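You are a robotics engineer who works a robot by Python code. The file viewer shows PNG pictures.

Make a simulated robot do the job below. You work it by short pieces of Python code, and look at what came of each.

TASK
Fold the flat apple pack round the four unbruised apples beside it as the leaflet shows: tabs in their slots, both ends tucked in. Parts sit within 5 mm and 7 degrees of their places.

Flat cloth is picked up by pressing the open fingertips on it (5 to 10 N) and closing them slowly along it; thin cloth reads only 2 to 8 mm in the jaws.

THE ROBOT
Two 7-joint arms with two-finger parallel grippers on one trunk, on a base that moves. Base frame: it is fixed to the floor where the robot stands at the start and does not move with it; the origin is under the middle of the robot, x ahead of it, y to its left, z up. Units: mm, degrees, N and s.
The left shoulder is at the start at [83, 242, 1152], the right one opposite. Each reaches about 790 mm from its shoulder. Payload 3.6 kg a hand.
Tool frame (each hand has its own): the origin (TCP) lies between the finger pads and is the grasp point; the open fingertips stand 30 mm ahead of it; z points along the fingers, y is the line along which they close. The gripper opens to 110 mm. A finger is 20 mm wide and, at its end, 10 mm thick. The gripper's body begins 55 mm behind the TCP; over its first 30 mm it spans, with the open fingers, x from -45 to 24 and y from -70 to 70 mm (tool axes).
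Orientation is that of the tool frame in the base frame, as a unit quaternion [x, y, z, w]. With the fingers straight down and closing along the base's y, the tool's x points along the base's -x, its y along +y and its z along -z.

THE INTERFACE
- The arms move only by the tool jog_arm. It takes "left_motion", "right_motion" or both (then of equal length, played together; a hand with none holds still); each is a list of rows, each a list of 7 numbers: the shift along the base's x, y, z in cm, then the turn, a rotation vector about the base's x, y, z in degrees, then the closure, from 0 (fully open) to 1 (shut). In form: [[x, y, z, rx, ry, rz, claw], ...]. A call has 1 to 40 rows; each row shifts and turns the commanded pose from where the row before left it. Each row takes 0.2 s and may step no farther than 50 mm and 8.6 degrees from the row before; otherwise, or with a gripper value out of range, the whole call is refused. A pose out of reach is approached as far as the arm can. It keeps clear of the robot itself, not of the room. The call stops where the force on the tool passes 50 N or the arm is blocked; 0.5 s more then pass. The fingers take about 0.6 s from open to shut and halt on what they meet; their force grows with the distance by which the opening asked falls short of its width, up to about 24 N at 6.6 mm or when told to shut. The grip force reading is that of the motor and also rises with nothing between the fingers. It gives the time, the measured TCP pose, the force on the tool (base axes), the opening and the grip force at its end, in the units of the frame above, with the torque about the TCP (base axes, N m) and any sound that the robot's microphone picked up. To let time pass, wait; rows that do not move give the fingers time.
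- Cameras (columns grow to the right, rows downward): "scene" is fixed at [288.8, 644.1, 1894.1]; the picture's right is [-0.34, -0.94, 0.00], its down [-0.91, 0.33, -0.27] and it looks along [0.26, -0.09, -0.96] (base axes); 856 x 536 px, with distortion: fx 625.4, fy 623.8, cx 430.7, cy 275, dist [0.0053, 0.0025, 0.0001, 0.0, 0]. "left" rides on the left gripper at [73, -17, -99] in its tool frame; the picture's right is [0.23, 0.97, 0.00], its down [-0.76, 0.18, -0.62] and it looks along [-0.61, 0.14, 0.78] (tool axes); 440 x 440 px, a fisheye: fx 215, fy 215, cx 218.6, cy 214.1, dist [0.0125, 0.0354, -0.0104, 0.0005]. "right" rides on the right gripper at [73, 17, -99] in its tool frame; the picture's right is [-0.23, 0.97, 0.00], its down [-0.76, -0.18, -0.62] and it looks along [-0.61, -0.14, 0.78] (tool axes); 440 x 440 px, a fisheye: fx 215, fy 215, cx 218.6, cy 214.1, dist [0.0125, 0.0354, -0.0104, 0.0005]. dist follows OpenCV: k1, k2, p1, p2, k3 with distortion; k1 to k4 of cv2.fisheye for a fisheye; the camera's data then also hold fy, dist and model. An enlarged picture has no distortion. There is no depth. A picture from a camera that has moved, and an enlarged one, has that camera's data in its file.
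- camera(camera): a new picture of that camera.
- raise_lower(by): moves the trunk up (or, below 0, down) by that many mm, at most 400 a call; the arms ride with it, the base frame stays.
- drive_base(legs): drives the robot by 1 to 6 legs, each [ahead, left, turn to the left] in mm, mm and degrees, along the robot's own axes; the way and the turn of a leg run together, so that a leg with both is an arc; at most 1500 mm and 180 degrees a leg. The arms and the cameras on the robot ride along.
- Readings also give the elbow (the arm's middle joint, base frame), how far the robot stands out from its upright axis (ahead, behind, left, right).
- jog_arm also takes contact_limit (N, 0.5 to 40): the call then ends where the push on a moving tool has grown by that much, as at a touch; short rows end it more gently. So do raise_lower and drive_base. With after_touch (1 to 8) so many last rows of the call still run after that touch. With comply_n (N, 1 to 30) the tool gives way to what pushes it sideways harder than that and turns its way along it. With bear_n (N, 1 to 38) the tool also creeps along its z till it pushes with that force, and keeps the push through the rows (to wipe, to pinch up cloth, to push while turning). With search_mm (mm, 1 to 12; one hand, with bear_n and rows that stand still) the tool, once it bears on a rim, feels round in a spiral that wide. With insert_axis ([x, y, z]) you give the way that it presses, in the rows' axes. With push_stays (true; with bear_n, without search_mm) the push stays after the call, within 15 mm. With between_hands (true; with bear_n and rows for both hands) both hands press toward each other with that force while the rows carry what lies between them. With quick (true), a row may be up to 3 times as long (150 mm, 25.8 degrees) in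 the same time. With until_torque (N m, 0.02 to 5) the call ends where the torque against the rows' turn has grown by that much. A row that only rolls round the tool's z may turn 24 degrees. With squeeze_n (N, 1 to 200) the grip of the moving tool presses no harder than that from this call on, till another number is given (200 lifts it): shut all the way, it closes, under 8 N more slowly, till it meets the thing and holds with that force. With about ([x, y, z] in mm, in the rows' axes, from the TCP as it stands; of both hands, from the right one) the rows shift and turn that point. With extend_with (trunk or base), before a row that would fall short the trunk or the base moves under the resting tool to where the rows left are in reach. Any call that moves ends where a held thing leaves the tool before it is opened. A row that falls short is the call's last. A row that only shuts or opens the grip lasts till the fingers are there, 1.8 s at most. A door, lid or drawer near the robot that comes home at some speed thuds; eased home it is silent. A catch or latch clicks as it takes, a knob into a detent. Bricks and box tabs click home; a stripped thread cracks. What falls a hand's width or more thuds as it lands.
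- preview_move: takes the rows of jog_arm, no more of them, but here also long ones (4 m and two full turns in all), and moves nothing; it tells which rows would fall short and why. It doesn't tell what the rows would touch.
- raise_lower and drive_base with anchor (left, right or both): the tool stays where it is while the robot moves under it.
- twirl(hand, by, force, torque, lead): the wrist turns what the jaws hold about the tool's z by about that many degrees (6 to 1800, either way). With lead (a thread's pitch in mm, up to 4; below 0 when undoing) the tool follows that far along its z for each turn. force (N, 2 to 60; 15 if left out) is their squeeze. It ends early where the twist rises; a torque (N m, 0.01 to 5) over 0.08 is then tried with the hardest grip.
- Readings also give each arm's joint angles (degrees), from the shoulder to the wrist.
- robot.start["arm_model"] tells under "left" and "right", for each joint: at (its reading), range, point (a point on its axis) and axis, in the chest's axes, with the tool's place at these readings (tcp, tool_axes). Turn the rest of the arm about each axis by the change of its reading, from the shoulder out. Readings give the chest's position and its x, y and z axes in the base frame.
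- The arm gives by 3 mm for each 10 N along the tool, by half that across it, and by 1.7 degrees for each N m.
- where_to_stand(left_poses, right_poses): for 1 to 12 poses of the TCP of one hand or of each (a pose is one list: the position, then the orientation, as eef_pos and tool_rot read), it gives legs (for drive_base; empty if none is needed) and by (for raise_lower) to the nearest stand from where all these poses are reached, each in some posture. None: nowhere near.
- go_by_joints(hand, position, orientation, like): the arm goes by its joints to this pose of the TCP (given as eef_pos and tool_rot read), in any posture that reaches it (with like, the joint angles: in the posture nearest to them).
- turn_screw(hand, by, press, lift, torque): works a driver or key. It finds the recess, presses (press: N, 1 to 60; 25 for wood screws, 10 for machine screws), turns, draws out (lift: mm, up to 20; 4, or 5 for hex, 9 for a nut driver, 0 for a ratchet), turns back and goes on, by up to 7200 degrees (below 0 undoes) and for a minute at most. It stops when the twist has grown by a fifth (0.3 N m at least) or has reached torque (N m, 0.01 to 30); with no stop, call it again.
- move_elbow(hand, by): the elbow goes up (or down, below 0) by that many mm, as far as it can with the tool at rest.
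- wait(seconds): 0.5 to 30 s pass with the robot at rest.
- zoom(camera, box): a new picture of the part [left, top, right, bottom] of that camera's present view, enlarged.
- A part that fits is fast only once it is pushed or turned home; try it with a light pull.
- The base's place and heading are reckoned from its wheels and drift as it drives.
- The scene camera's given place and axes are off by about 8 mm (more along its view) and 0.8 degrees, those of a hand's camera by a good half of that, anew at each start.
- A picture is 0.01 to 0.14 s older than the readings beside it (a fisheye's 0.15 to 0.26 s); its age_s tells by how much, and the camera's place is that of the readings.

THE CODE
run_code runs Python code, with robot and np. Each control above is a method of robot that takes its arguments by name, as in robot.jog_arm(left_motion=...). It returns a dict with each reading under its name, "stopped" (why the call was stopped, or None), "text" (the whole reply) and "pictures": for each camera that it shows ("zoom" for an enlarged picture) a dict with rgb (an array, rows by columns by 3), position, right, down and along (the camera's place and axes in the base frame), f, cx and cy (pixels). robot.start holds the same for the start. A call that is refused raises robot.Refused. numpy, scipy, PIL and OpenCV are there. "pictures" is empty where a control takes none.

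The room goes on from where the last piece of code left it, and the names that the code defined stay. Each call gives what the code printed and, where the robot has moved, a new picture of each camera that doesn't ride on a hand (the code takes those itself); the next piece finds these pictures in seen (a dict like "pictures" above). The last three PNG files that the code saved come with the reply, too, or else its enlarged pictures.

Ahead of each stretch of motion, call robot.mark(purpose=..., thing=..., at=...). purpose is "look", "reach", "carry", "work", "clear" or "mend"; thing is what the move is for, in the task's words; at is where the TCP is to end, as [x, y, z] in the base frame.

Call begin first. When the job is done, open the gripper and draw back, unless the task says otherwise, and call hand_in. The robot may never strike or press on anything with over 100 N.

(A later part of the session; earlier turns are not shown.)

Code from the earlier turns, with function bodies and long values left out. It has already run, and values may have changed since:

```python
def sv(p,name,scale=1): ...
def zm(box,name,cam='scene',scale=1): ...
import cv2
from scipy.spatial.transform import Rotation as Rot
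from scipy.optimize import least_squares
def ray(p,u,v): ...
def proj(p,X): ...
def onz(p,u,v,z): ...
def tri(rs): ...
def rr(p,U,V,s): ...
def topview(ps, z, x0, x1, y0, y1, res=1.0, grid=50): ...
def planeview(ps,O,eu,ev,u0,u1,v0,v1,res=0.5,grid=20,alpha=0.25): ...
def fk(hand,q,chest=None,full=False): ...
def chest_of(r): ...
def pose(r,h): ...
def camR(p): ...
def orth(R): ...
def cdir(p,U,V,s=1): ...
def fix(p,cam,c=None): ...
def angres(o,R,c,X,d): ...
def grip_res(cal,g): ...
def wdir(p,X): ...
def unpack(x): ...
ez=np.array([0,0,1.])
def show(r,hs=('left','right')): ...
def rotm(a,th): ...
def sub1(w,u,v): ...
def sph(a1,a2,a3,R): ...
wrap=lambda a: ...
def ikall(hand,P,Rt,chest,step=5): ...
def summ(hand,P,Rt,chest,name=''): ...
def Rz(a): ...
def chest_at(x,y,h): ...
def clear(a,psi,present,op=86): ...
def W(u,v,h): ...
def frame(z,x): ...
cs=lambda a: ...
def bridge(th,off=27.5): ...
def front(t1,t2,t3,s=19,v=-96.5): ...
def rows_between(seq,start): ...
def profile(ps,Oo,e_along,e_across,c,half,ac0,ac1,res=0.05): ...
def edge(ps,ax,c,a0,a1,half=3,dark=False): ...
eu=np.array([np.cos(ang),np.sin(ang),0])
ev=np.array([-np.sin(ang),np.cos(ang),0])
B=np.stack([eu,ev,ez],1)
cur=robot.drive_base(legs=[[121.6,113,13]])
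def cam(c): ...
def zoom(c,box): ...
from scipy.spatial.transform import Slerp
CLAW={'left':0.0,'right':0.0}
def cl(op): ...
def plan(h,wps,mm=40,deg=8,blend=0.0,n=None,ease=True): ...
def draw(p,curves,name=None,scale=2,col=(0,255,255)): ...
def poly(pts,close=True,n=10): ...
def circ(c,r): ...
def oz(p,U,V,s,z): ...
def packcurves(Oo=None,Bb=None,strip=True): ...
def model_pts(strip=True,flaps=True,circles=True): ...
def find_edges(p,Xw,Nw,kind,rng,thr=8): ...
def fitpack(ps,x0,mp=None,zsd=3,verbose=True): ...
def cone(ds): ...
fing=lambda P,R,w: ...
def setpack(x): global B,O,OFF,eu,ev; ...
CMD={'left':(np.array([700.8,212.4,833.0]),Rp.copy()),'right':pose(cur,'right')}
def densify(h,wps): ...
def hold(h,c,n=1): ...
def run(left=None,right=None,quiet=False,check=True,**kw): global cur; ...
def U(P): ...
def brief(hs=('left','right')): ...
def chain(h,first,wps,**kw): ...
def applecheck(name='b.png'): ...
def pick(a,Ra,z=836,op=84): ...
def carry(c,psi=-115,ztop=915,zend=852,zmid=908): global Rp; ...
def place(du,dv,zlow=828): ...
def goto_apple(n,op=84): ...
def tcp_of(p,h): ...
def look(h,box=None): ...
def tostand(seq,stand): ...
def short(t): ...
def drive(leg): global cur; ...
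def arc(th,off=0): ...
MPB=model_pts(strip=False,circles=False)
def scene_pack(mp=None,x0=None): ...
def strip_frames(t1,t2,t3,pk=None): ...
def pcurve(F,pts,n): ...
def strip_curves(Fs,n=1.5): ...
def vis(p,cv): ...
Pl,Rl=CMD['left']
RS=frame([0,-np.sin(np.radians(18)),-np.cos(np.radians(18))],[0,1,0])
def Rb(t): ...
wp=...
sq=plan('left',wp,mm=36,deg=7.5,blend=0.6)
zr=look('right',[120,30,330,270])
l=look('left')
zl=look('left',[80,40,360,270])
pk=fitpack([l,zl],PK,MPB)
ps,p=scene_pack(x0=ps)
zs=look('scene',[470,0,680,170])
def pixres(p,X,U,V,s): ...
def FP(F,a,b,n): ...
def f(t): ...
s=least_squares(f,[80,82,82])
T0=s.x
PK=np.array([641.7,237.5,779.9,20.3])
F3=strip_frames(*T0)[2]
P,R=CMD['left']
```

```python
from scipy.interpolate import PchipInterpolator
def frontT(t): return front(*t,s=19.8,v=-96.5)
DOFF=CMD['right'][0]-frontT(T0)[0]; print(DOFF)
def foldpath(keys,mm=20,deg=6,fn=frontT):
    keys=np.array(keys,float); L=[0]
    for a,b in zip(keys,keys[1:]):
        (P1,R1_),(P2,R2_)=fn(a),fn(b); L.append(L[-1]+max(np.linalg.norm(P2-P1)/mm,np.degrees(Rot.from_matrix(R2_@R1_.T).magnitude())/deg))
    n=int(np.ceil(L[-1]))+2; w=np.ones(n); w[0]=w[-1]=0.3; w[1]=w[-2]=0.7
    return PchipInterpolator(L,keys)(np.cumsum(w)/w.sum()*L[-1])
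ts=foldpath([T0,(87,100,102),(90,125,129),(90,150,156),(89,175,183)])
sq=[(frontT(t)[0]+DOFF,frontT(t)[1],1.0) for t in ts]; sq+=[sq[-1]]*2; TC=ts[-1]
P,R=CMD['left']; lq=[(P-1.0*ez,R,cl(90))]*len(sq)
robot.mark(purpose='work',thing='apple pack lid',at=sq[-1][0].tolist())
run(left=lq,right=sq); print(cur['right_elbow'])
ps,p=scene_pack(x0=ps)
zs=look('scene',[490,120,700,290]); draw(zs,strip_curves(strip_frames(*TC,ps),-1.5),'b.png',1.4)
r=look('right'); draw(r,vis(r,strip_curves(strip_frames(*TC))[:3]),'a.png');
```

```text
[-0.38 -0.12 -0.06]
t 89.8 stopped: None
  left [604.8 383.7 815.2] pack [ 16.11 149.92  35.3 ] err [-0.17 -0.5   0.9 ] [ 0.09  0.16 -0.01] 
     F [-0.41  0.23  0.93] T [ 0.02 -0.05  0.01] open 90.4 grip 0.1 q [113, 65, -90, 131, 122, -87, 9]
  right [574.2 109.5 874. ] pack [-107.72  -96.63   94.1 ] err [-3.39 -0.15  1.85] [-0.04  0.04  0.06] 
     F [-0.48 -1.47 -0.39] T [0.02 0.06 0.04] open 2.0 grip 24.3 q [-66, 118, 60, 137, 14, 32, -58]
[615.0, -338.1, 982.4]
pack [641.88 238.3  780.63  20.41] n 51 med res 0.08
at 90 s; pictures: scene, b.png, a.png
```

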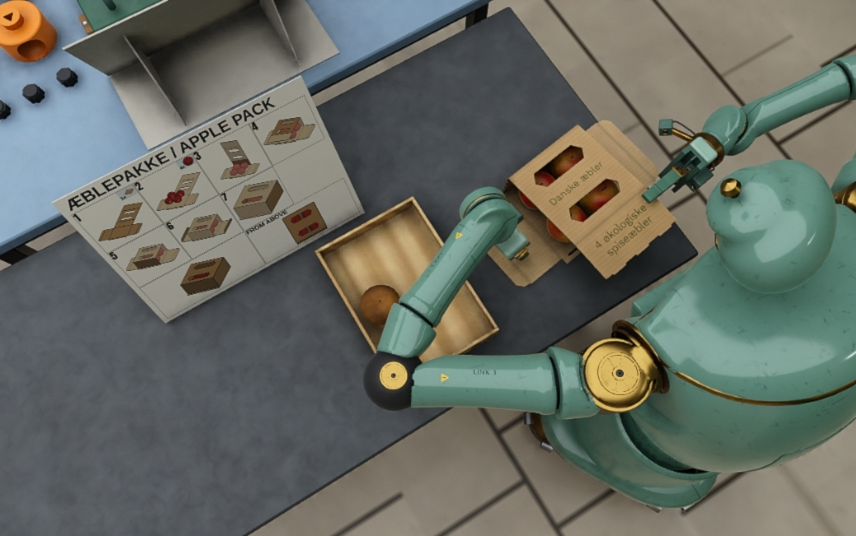

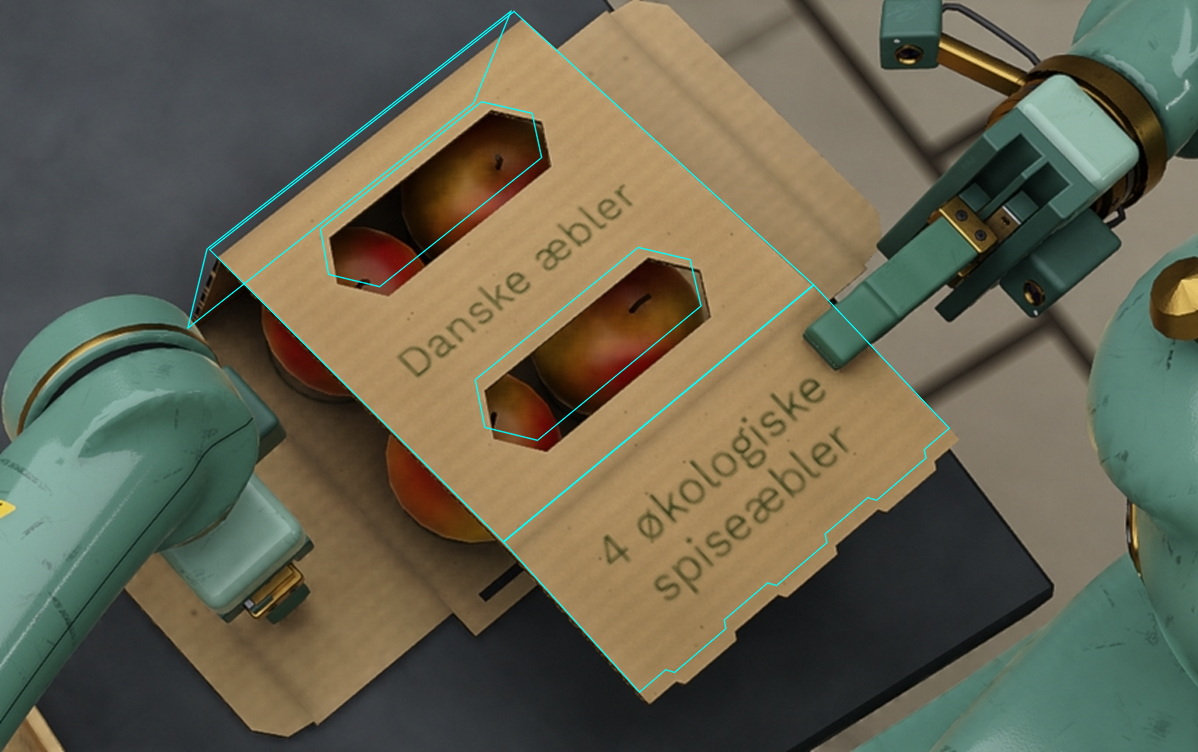

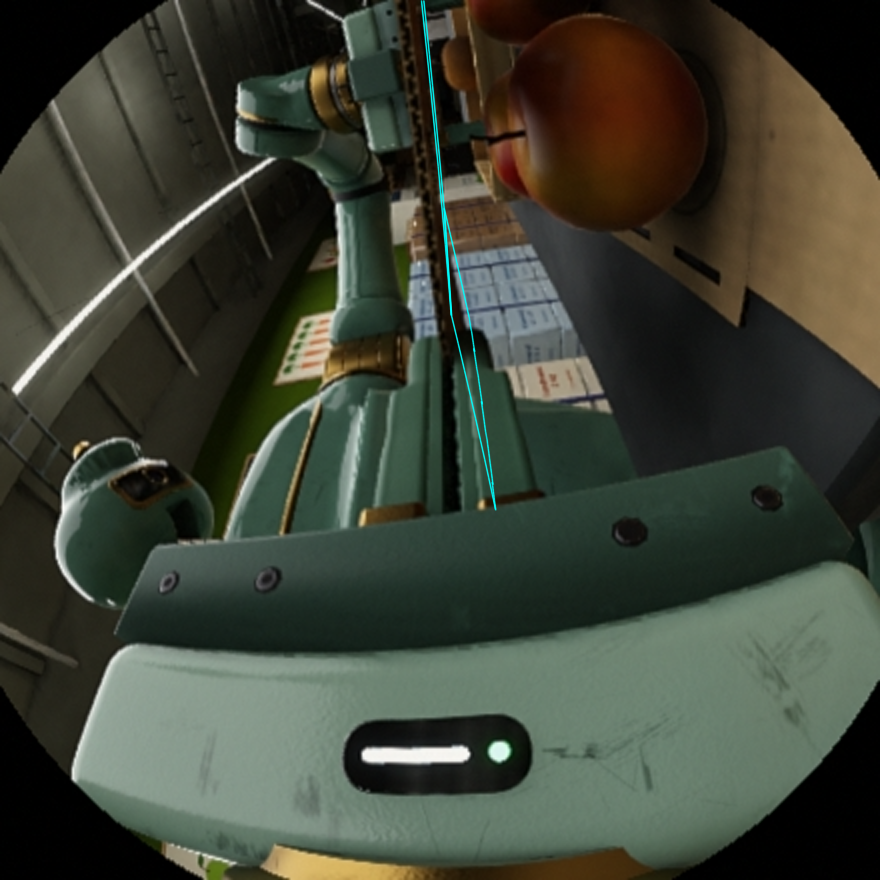

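```python
def f(t):
    Fs=strip_frames(*t,ps)
    return np.concatenate([pixres(zs,FP(Fs[i],a,b,-1.5),U_,V_,1.4) for i,a,b,U_,V_ in ((2,78.6,86.3,650,704),(2,78.6,-86.3,958,440),(1,0,-86.3,521,20),(1,0,86.3,217,256),(1,132.1,-57.4,704,271),(1,132.1,57.4,494,439),(1,40.6,-57.4,543,122),(1,40.6,57.4,336,287))])
s=least_squares(f,TC); T1_=s.x; print(T1_,s.fun)
F3=strip_frames(*T1_,ps)[2]
for nm,(P,R) in (('cmd',CMD['right']),('meas',pose(cur,'right')),('cam',r['tcp'])):
    print(nm,F3[1].T@(P-F3[0]),U(P))
z2=look('scene',[625,160,700,220]); draw(z2,strip_curves(strip_frames(*T1_,ps),-1.5)+fing(*r['tcp'],1.5),'b.png',1.3)
zr=look('right',[230,40,420,230]); draw(zr,vis(zr,packcurves(ps[:3],Rz(ps[3]),False)[4:]),'a.png');
```

```text
[ 93.29 175.21 183.28] [-0.83 -0.07  0.36 -0.28  1.58  0.61  1.25  2.5  -3.15 -0.57  0.19 -0.53 -1.23  0.77  1.37 -1.73]
cmd [ 14.81 -96.98   0.22] [-104.33  -96.48   92.25]
meas [ 18.09 -97.12  -1.83] [-107.72  -96.63   94.1 ]
cam [ 18.21 -98.43  -2.08] [-107.85  -97.94   94.35]
at 90 s; pictures: b.png, a.png
```

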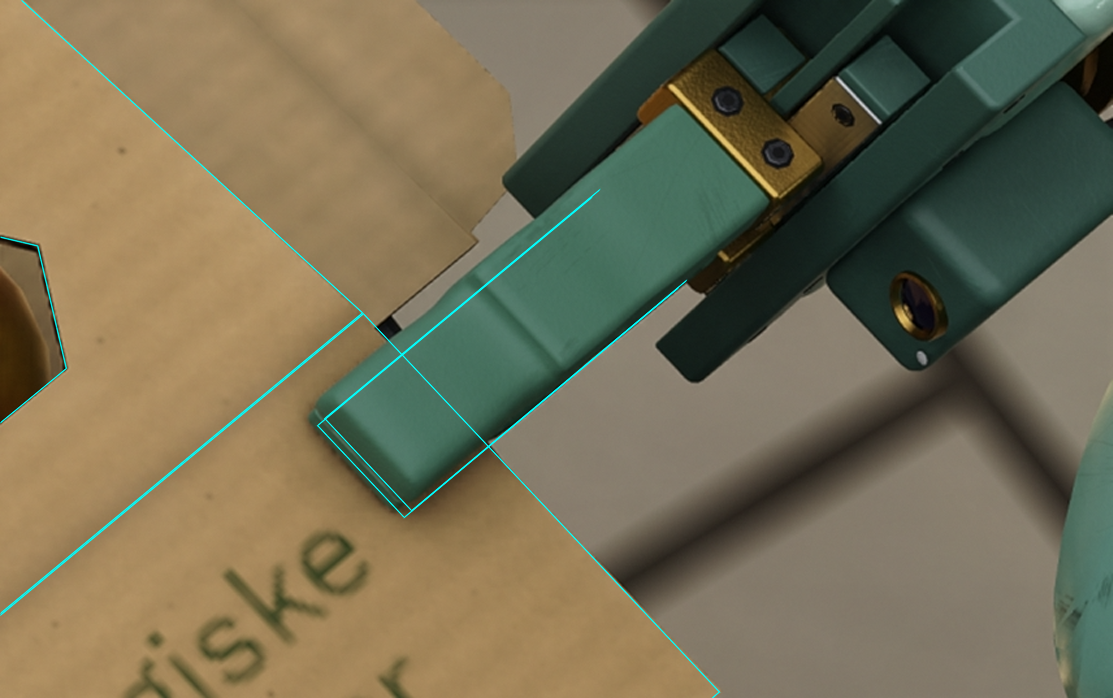

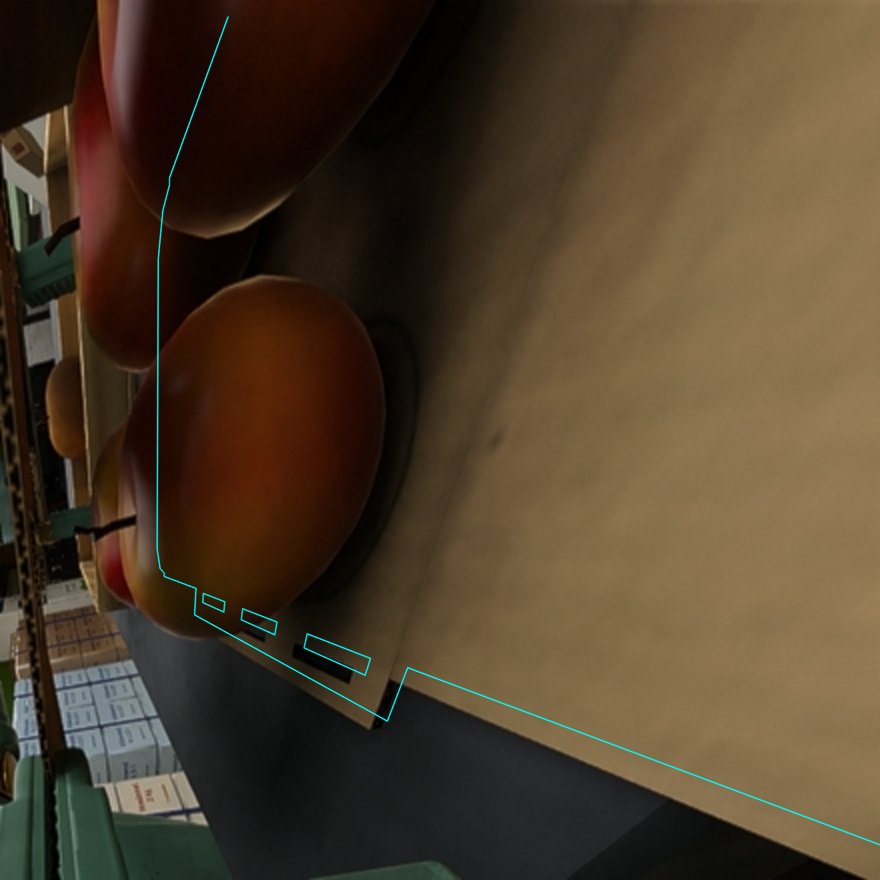

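```python
def frontT(t): return front(*t,s=17.5,v=-96.5)
DOFF=CMD['right'][0]-frontT((93.3,175.1,183))[0]; print(B.T@DOFF)
ts=foldpath([(93.3,175.1,183),(92.5,170,213),(93,168,243),(93.6,168,268),(91.8,172.5,270),(90.7,176.8,270)],mm=12,deg=7,fn=frontT)
sq=[(frontT(t)[0]+DOFF,frontT(t)[1],1.0) for t in ts]; sq+=[sq[-1]]*2; TC=ts[-1]
P,R=CMD['left']; lq=[(P-1.0*ez,R,cl(90))]*len(sq)
robot.mark(purpose='work',thing='apple pack tabs',at=sq[-1][0].tolist())
run(left=lq,right=sq); print(cur['right_elbow'])
ps,p=scene_pack(x0=ps)
z2=look('scene',[545,185,655,275]); sv(z2,'b.png',1.5)
r=look('right'); zr=look('right',[160,130,320,280]); sv(zr,'a.png',2)
```

```text
[3.31 0.02 0.24]
t 93.7 stopped: None
  left [604.2 385.3 814.5] pack [ 16.11 151.63  34.6 ] err [-0.18  1.21  1.2 ] [-0.01  0.07 -0.15] 
     F [-0.69  0.34  3.39] T [ 0.03 -0.1  -0.03] open 90.0 grip 0.0 q [113, 65, -90, 131, 122, -87, 9]
  right [592.5 116.9 852.1] pack [-87.98 -96.04  72.2 ] err [-4.39  0.44  1.52] [ 0.56 -0.1   0.09] 
     F [-0.2  -1.83 -0.17] T [0.29 0.11 0.03] open 2.0 grip 23.6 q [-66, 122, 57, 131, 18, 37, -152]
[630.6, -316.5, 977.5]
pack [641.66 238.47 780.63  20.16] n 54 med res 0.08
at 94 s; pictures: scene, b.png, a.png
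```

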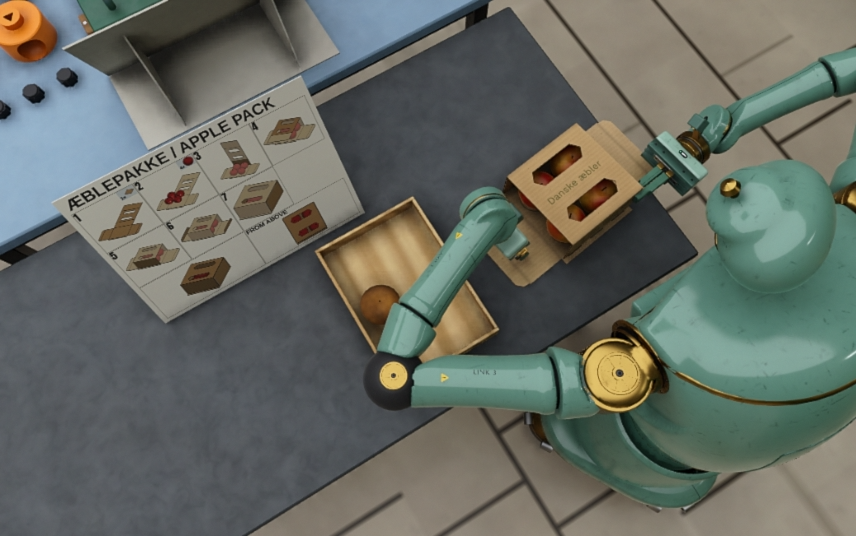

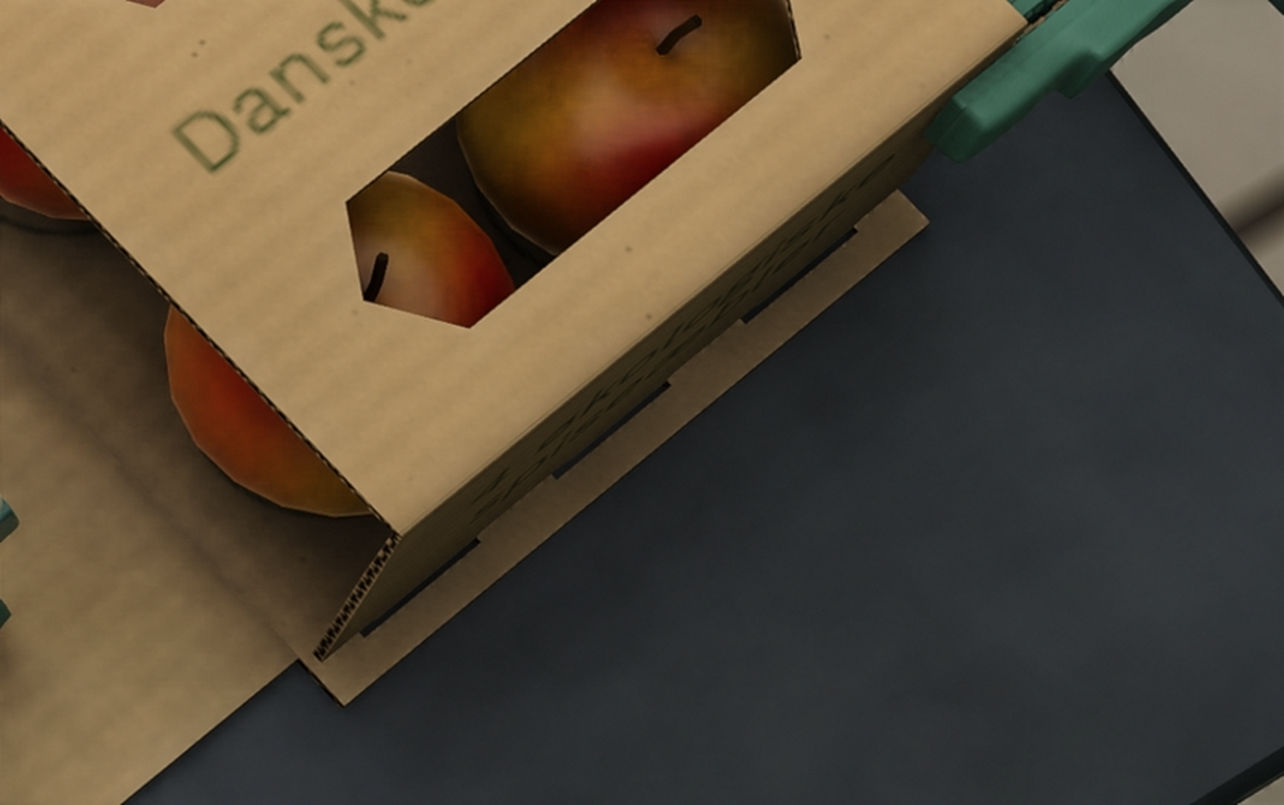

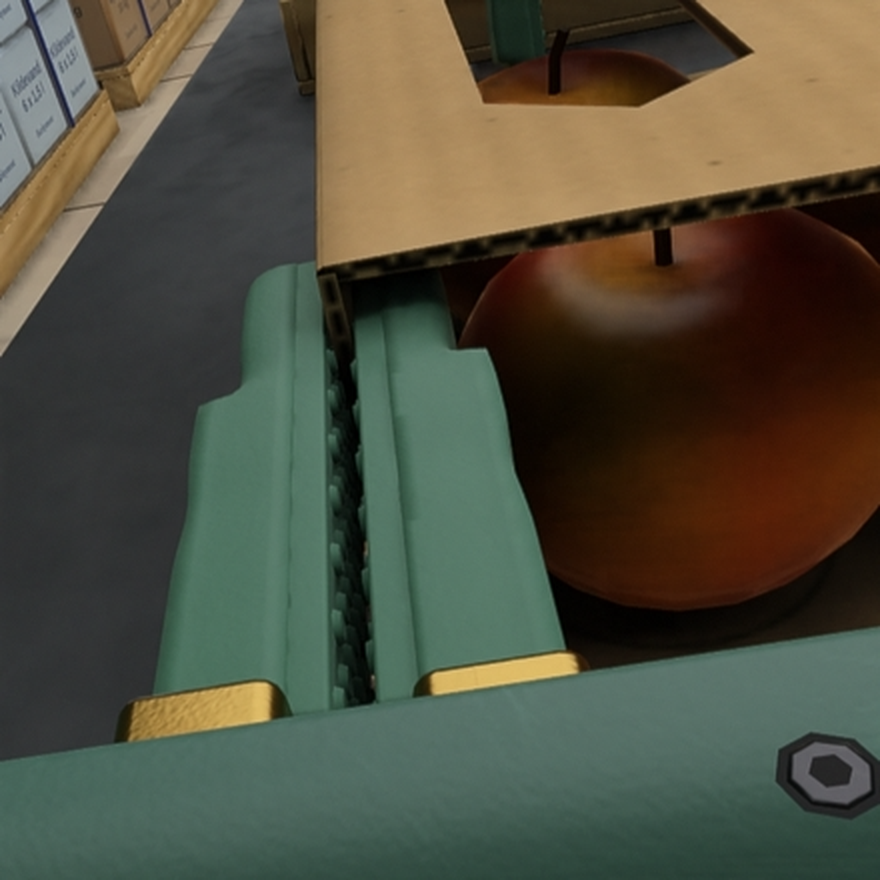

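```python
Qs=Rz(ps[3]); im=planeview([z2],ps[:3],Qs[:,0],Qs[:,1],-102,-72,-100,100,0.15,0)
im=cv2.resize(im,None,fx=1,fy=3,interpolation=cv2.INTER_CUBIC); im=np.clip(im*1.8,0,255).astype(np.uint8)
for u in range(-100,-72,2): cv2.putText(im,str(u),(2,int((-72-u)/0.05)+4),0,0.4,(255,255,0),1)
sv(im,'a.png')
print(Qs.T@(z2['position']-ps[:3]))
def onplane(p,U_,V_,s,P0,n):
    o,d=rr(p,U_,V_,s); return o+d*((P0-o)@n)/(d@n)
for nm,uv,v in (('bl',(324,661),86.3),('tl',(402,537),86.3),('tr',(1027,21),-86.3),('base l',(343,705),86.4),('base r',(929,222),-86.4)):
    print(nm,Qs.T@(onplane(z2,*uv,1.5,ps[:3]+v*Qs[:,1],Qs[:,1])-ps[:3]))
```

```text
[-198.18  503.7  1126.16]
bl [-88.39  86.3   10.24]
tl [-87.04  86.3   88.27]
tr [-86.65 -86.3   88.11]
base l [-97.18  86.4    1.11]
base r [-97.37 -86.4    0.4 ]
at 94 s; pictures: a.png
```

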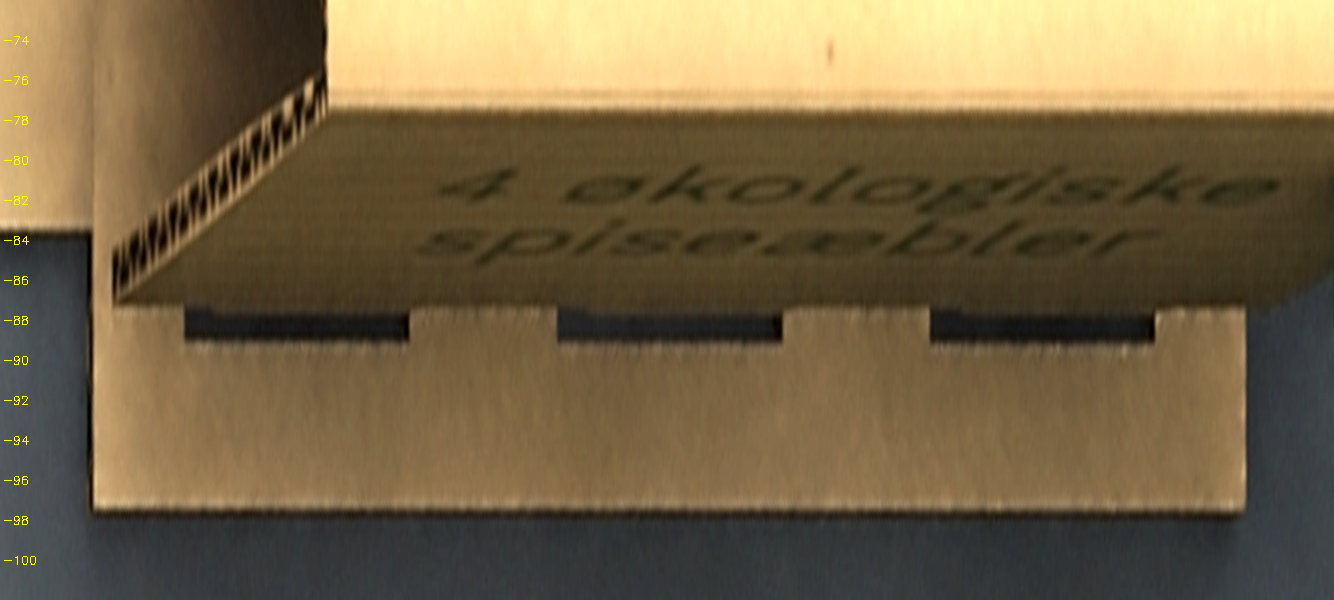

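```python
P,R=CMD['right']; R2_=rotm(eu,np.radians(0.4))@R
run(right=plan('right',[(P-5*ez,R2_,1.0),(P-14*ez,R2_,1.0)],mm=1.3,ease=False),contact_limit=12)
print(cur['text'])
def slotview(name='a.png'):
    z2=look('scene',[545,185,655,275]); Qs=Rz(ps[3]); im=planeview([z2],ps[:3],Qs[:,0],Qs[:,1],-102,-66,-100,100,0.15,0)
    im=cv2.resize(im,None,fx=1,fy=3,interpolation=cv2.INTER_CUBIC); im=np.clip(im*1.8,0,255).astype(np.uint8)
    for u in range(-100,-66,2): cv2.putText(im,str(u),(2,int((-66-u)/0.05)+4),0,0.4,(255,255,0),1)
    sv(im,name); return z2
ps,p=scene_pack(x0=ps); z2=slotview(); sv(z2,'b.png',1.5)
```

```text
t 96.2 stopped: stopped in row 10 (right hand): the force on the tool changed by as much as was asked; the commanded pose now lies on the row's line, as far along as the tool got
  right [592.9 118.2 845.6] pack [-87.16 -94.96  65.7 ] err [-3.56  1.52  0.  ] [ 0.22 -0.17  0.16] 
     F [-0.96 -0.29  1.6 ] T [ 0.12 -0.05  0.06] open 2.0 grip 24.1 q [-67, 123, 56, 130, 18, 38, -154]
   ['heard: click, click, click, click, click, click']
time_s: 96.2
left_eef_pos: [604.3, 385.3, 814.6]
left_tool_rot: [0.565, 0.81, -0.091, 0.127]
left_ft_force: [-1.3, -0.9, 2.1]
left_wrist_torque: [0.02, -0.1, -0.02]
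left_opening: 90.0
left_gripper_force: 0.0
left_joint angles: [113.1, 64.6, -89.8, 130.9, 122.2, -87.4, 9.2]
left_elbow: [394.9, 654.7, 993.2]
right_eef_pos: [592.9, 118.2, 845.6]
right_tool_rot: [-0.4, -0.578, -0.406, 0.583]
right_ft_force: [-0.8, -0.6, 1.6]
right_wrist_torque: [0.13, -0.01, 0.06]
right_opening: 2.0
right_gripper_force: 24.1
right_joint angles: [-66.8, 123.0, 55.7, 130.4, 18.1, 37.5, -154.1]
right_elbow: [633.7, -317.0, 976.9]
right joints allow a turn about the tool's z of: [360.0, -10.0]
trunk travel left (down, up): [-108.0, 656.0]
robot x, y, heading: [196.7, 90.1, 12.4]
stands out: [522.0, 326.0, 572.0, 562.0]
chest position: [326.0, 119.1, 993.7]
chest axes: [[0.9085, 0.1964, -0.3687], [-0.2113, 0.9774, 0.0001], [0.3604, 0.0779, 0.9295]]
heard: click, click, click, click, click, click
stopped in row 10 (right hand): the force on the tool changed by as much as was asked; the commanded pose now lies on the row's line, as far along as the tool got
pack [641.67 238.48 780.63  20.16] n 50 med res 0.08
at 96 s; pictures: scene, a.png, b.png
```

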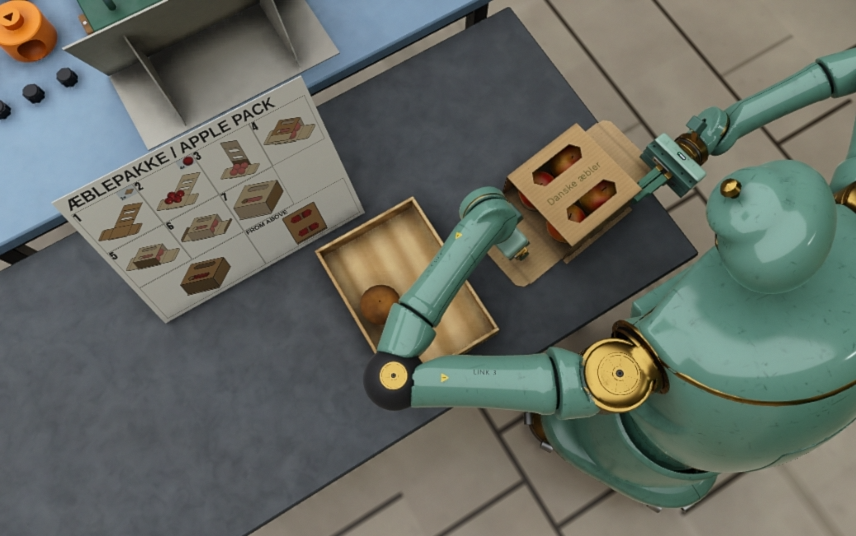

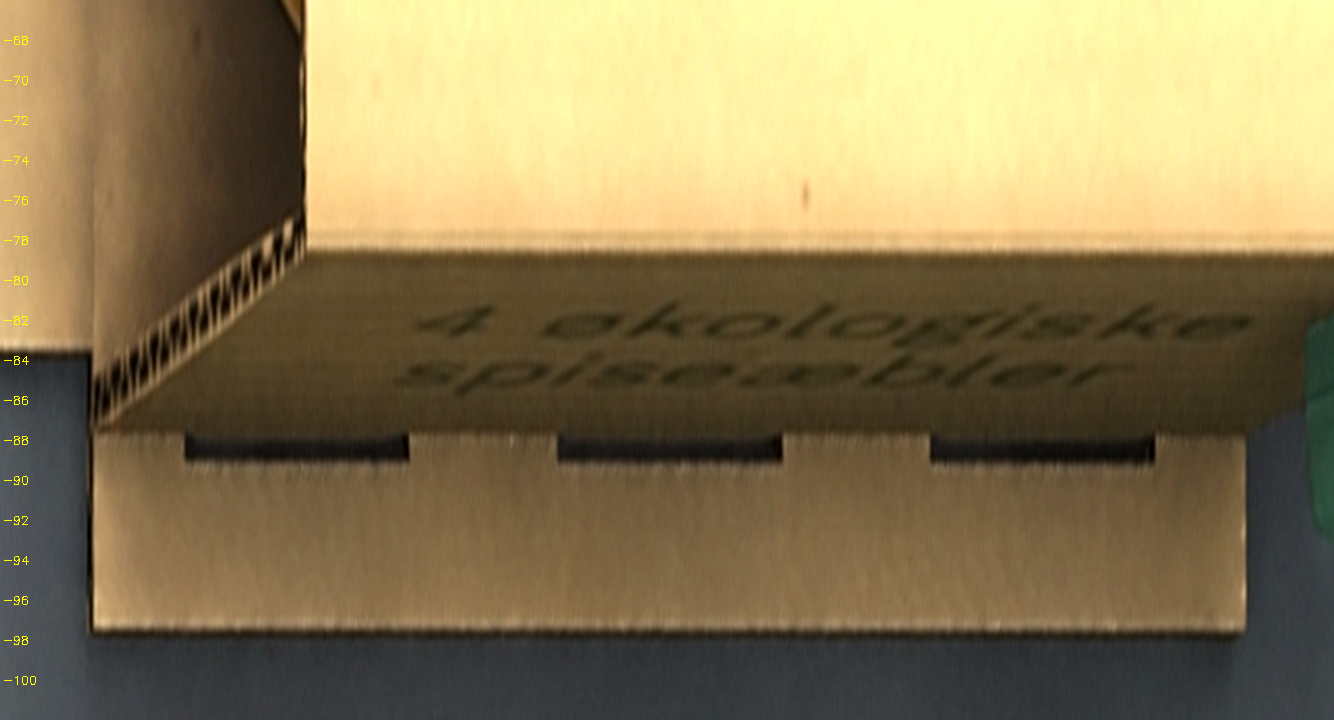

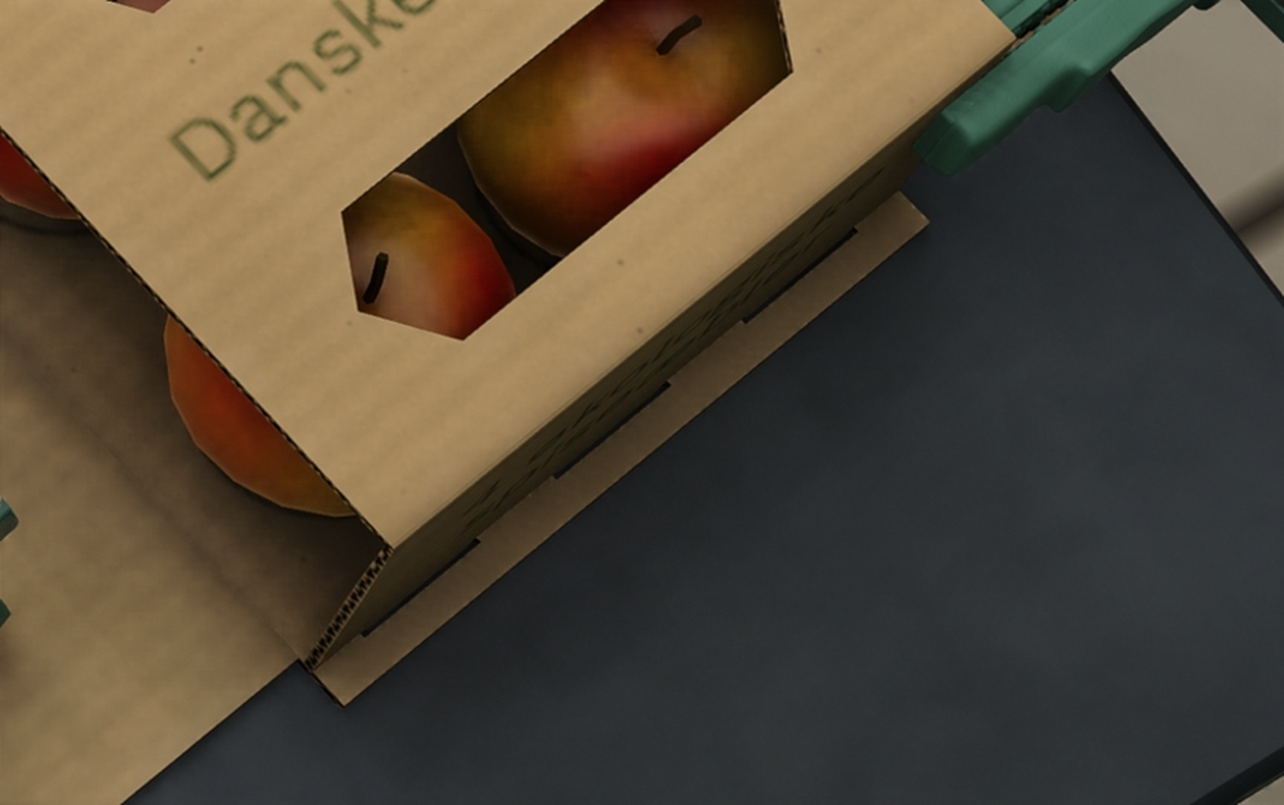

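```python
P,R=CMD['right']
run(right=[(P+k*ez,R,1.0) for k in (0.8,1.6,2.4,2.4,2.4,2.4)],contact_limit=7); brief(['left'])
z2=slotview(); sv(z2,'b.png',1.5)
```

```text
t 97.5 stopped: None
  right [595.  118.4 846.6] pack [-85.12 -95.5   66.7 ] err [-1.53  0.98 -1.4 ] [ 0.13 -0.04  0.16] 
     F [-0.21  0.24 -3.57] T [-0.05 -0.    0.04] open 2.0 grip 24.4 q [-66, 123, 56, 130, 18, 37, -154]
t 97.5 stopped: None
  left [604.6 385.4 814.7] pack [ 16.52 151.59  34.8 ] err [0.23 1.17 1.4 ] [ 0.02  0.22 -0.18] 
     F [-0.8  -0.28  1.86] T [-0.02 -0.03 -0.01] open 90.0 grip 0.1 q [113, 65, -90, 131, 122, -87, 9]
at 98 s; pictures: scene, a.png, b.png
```

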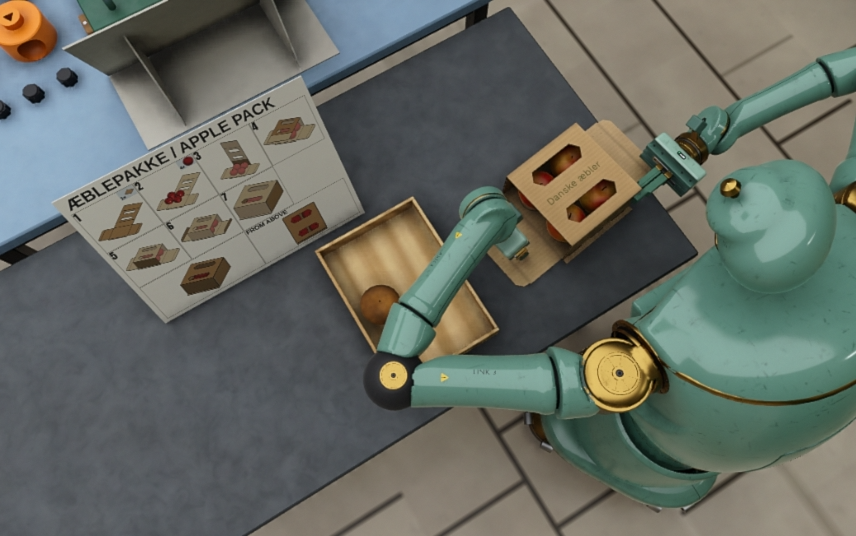

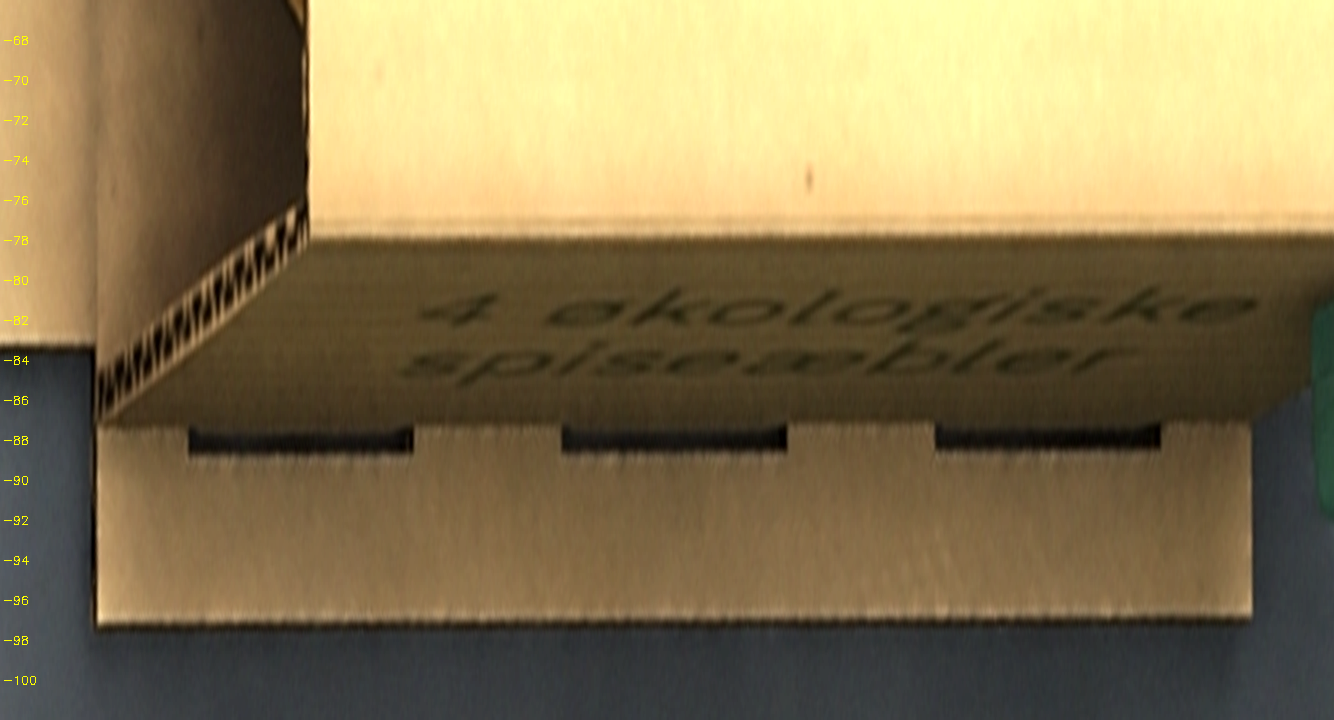

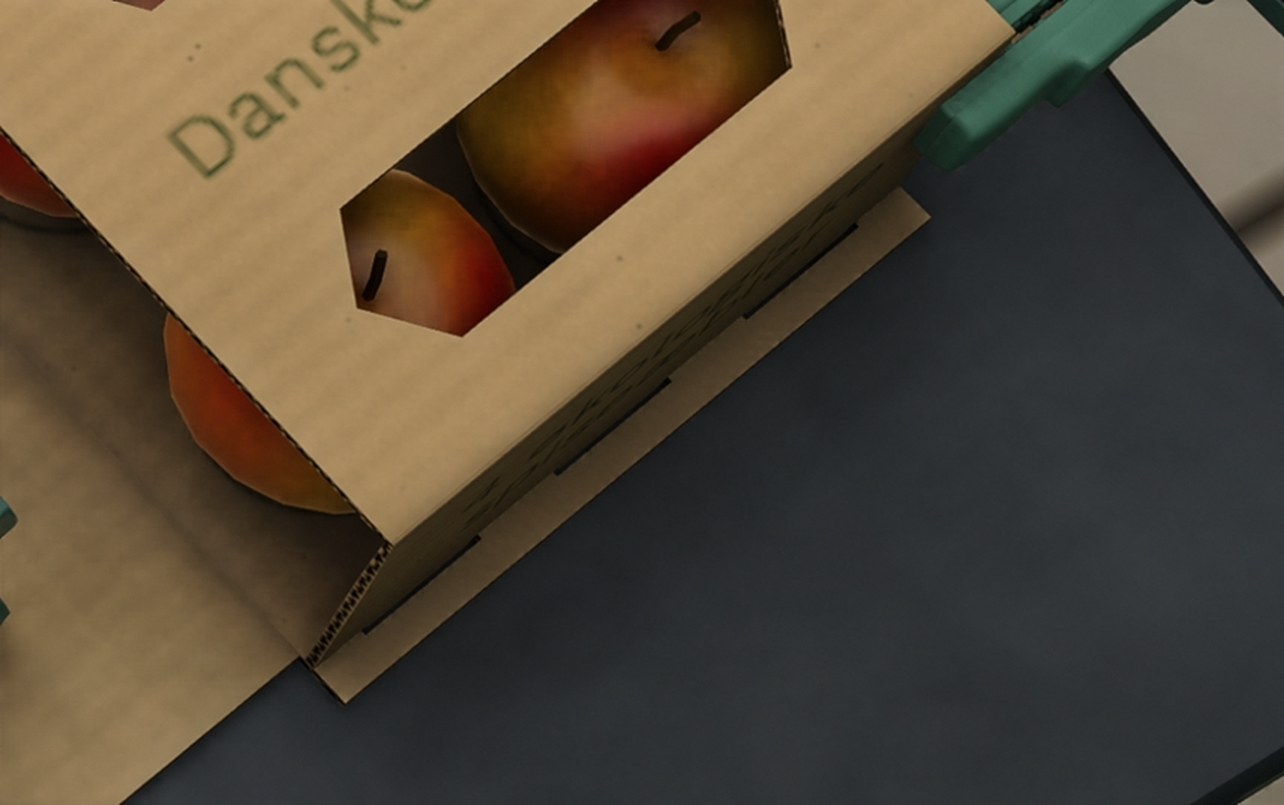

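```python
SC=0.992
PK=np.array([641.7,237.8,781.8,20.2]); setpack(PK)
def side(s,Lp,phi,w,u=-35):
    z=-cs(phi); eo=cs(phi-90); t=np.array(Lp,float)-30*z-w/2*eo
    return W(u,s*t[0],t[1]),frame([0,s*z[0],z[1]],[1,0,0]),cl(w)
P,R=CMD['left']; tgt=side(1,(193,9),86.5,60)
mid=(P+[0,0,18]+4*ev,Slerp([0,1],Rot.from_matrix([R,tgt[1]]))(0.08).as_matrix(),cl(88))
mid2=(tgt[0]+[0,0,10],Slerp([0,1],Rot.from_matrix([R,tgt[1]]))(0.9).as_matrix(),cl(60))
lq=hold('left',cl(90))+plan('left',[mid,mid2,tgt],mm=20,blend=0.5)
Pr,Rr=CMD['right']; rq=[(Pr-1.3*ez,Rr,1.0)]+[(Pr-2.6*ez,Rr,1.0)]*(len(lq)-1)
H=np.array([86.1,-1.3]); LE,LT=76.9,23.3
fut=[side(1,H+100*cs(a),ph,40) for a,ph in ((30,75),(50,50),(42,42),(15,108),(20,50),(60,35),(80,28))]
print(robot.preview_move(left_motion=rows_between([mid,tgt]+fut,CMD['left']))['text'])
robot.mark(purpose='reach',thing='apple pack left tuck',at=side(1,(186,-2.6),86.5,60)[0].tolist())
run(left=lq,right=rq)
MPS=MPB.copy(); MPS[:,:2]*=SC
l=look('left'); zl=look('left',[100,60,340,270]); pk=fitpack([l,zl],PK,MPS); ps,p=scene_pack(x0=ps)
P,R=zl['tcp']; print('Lp',Rz(-pk[3])@(P+R@[0,-cur['left_opening']/2,30]-pk[:3]))
draw(zl,vis(zl,packcurves(pk[:3],Rz(pk[3])*SC,False)[4:]+fing(P,R,cur['left_opening']/2)),'a.png');
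```

```text
every row is in reach
t 100.8 stopped: None
  left [553.7 379.8 823.2] pack [-33.56 163.65  41.4 ] err [ 1.44 -1.24  0.62] [ 0.19  0.36 -0.04] 
     F [ 0.43 -0.27 -0.8 ] T [-0.01 -0.06 -0.06] open 61.2 grip 0.0 q [110, 60, -82, 140, 132, -112, -55]
  right [594.8 118.2 845.8] pack [-85.31 -96.05  64.  ] err [-1.78  0.86  0.4 ] [ 0.35 -0.07  0.03] 
     F [-1.76 -0.74  1.3 ] T [ 0.33 -0.04  0.05] open 2.0 grip 24.2 q [-67, 123, 56, 130, 18, 38, -154]
pack [640.11 239.56 780.45  19.97] n 89 med res 0.1
pack [642.1  238.56 780.63  20.2 ] n 50 med res 0.08
Lp [-32.87 190.1   10.91]
at 101 s; pictures: scene, a.png
```

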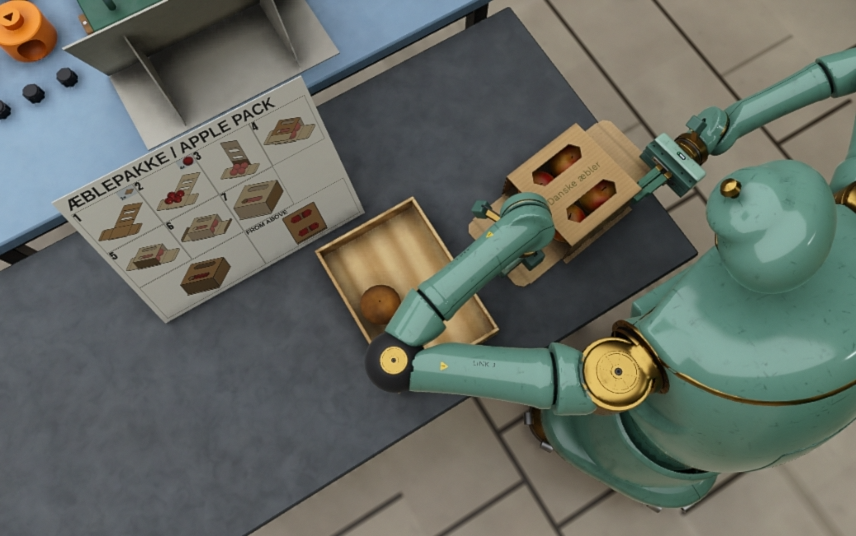

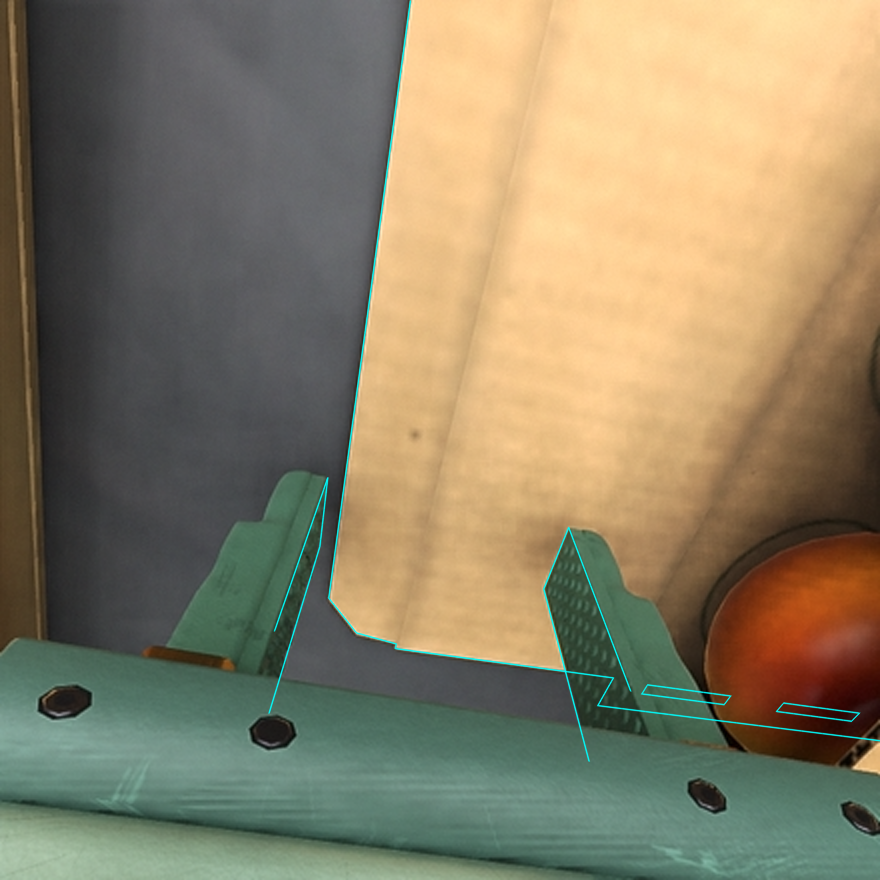

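```python
P,R=CMD['left']; c=CLAW['left']
run(left=plan('left',[(P-8*ez-1.5*ev,R,c),(P-19*ez-1.5*ev,R,c)],mm=2,ease=False),contact_limit=3)
def leftrel():
    l=look('left'); zl=look('left',[100,60,340,270]); pk=fitpack([l,zl],PK,MPS); P,R=zl['tcp']
    print('Lp',Rz(-pk[3])@(P+R@[0,-cur['left_opening']/2,30]-pk[:3]),'inner',Rz(-pk[3])@(P+R@[0,cur['left_opening']/2,30]-pk[:3])); return zl
zl=leftrel(); sv(look('left',[140,130,300,260]),'a.png',1.6)
```

```text
t 102.8 stopped: stopped in row 8 (left hand): the force on the tool changed by as much as was asked; the commanded pose now lies on the row's line, as far along as the tool got
  left [553.  379.4 812.6] pack [-34.35 163.52  30.8 ] err [0.65 0.13 0.  ] [0.19 0.36 0.07] 
     F [-1.23  0.13  1.  ] T [0.05 0.05 0.01] open 61.2 grip 0.1 q [108, 60, -82, 140, 129, -111, -55]
pack [638.01 239.99 782.03  20.11] n 88 med res 0.12
Lp [-33.47 188.58  -0.83] inner [-33.4  127.48   2.54]
at 103 s; pictures: scene, a.png
```

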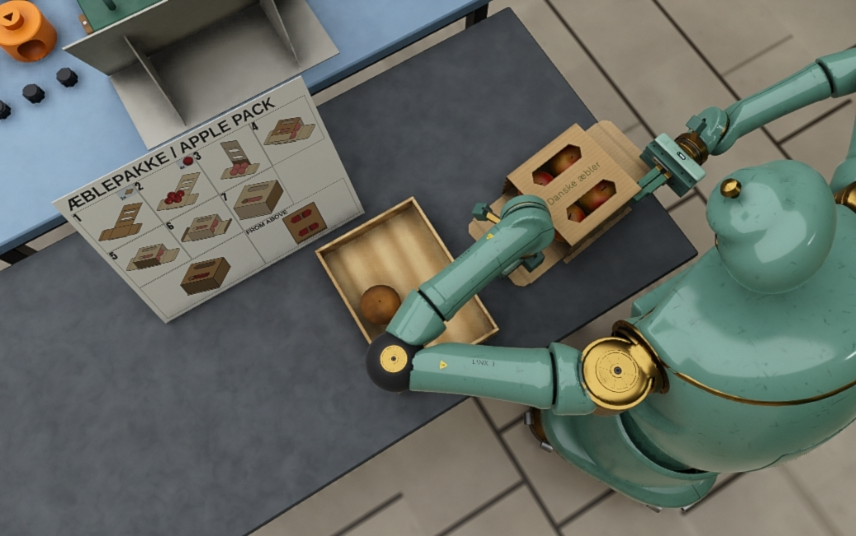

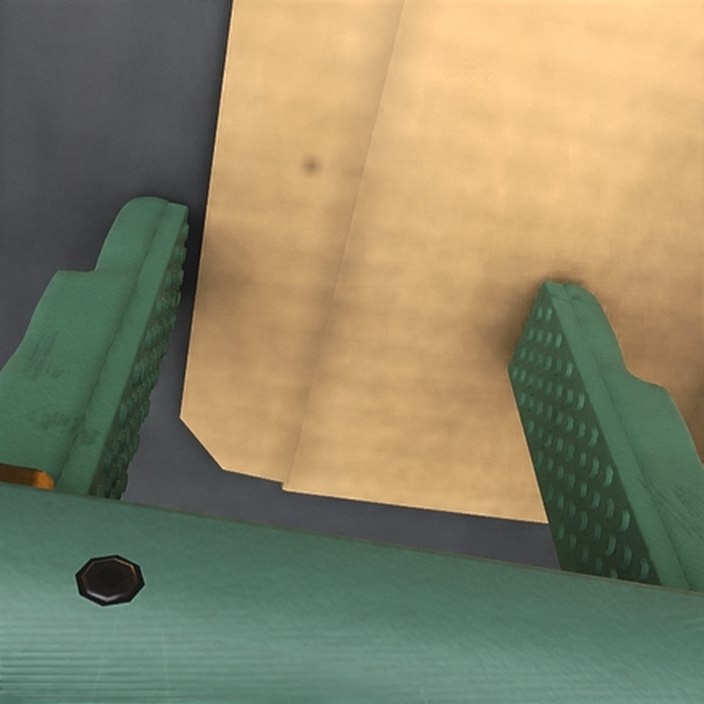

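```python
P,R=CMD['left']
robot.mark(purpose='work',thing='apple pack left tuck',at=side(1,H+100*cs(45),70,60)[0].tolist())
run(left=[(P-k*ev,R,c) for k in (2,4,5.5,5.5,5.5)]); brief(['right'])
zl=leftrel(); sv(look('left',[140,130,300,260]),'a.png',1.6)
```

```text
t 103.9 stopped: None
  left [554.7 376.2 812.3] pack [-33.86 159.93  30.5 ] err [ 1.14  2.04 -0.3 ] [ 0.33 -0.14 -0.03] 
     F [0.47 6.8  0.04] T [ 0.23  0.02 -0.02] open 60.7 grip 3.4 q [108, 58, -82, 140, 129, -111, -54]
t 103.9 stopped: None
  right [595.5 116.6 844.7] pack [-85.21 -97.79  62.9 ] err [-1.68 -0.88 -0.7 ] [ 0.28 -0.12  0.07] 
     F [-1.   -4.13  1.85] T [-0.4  -0.04  0.01] open 2.0 grip 23.9 q [-67, 123, 56, 130, 18, 38, -154]
pack [640.52 238.59 782.27  20.27] n 81 med res 0.11
Lp [-32.89 185.93  -0.37] inner [-32.87 125.32   2.95]
at 104 s; pictures: scene, a.png
```

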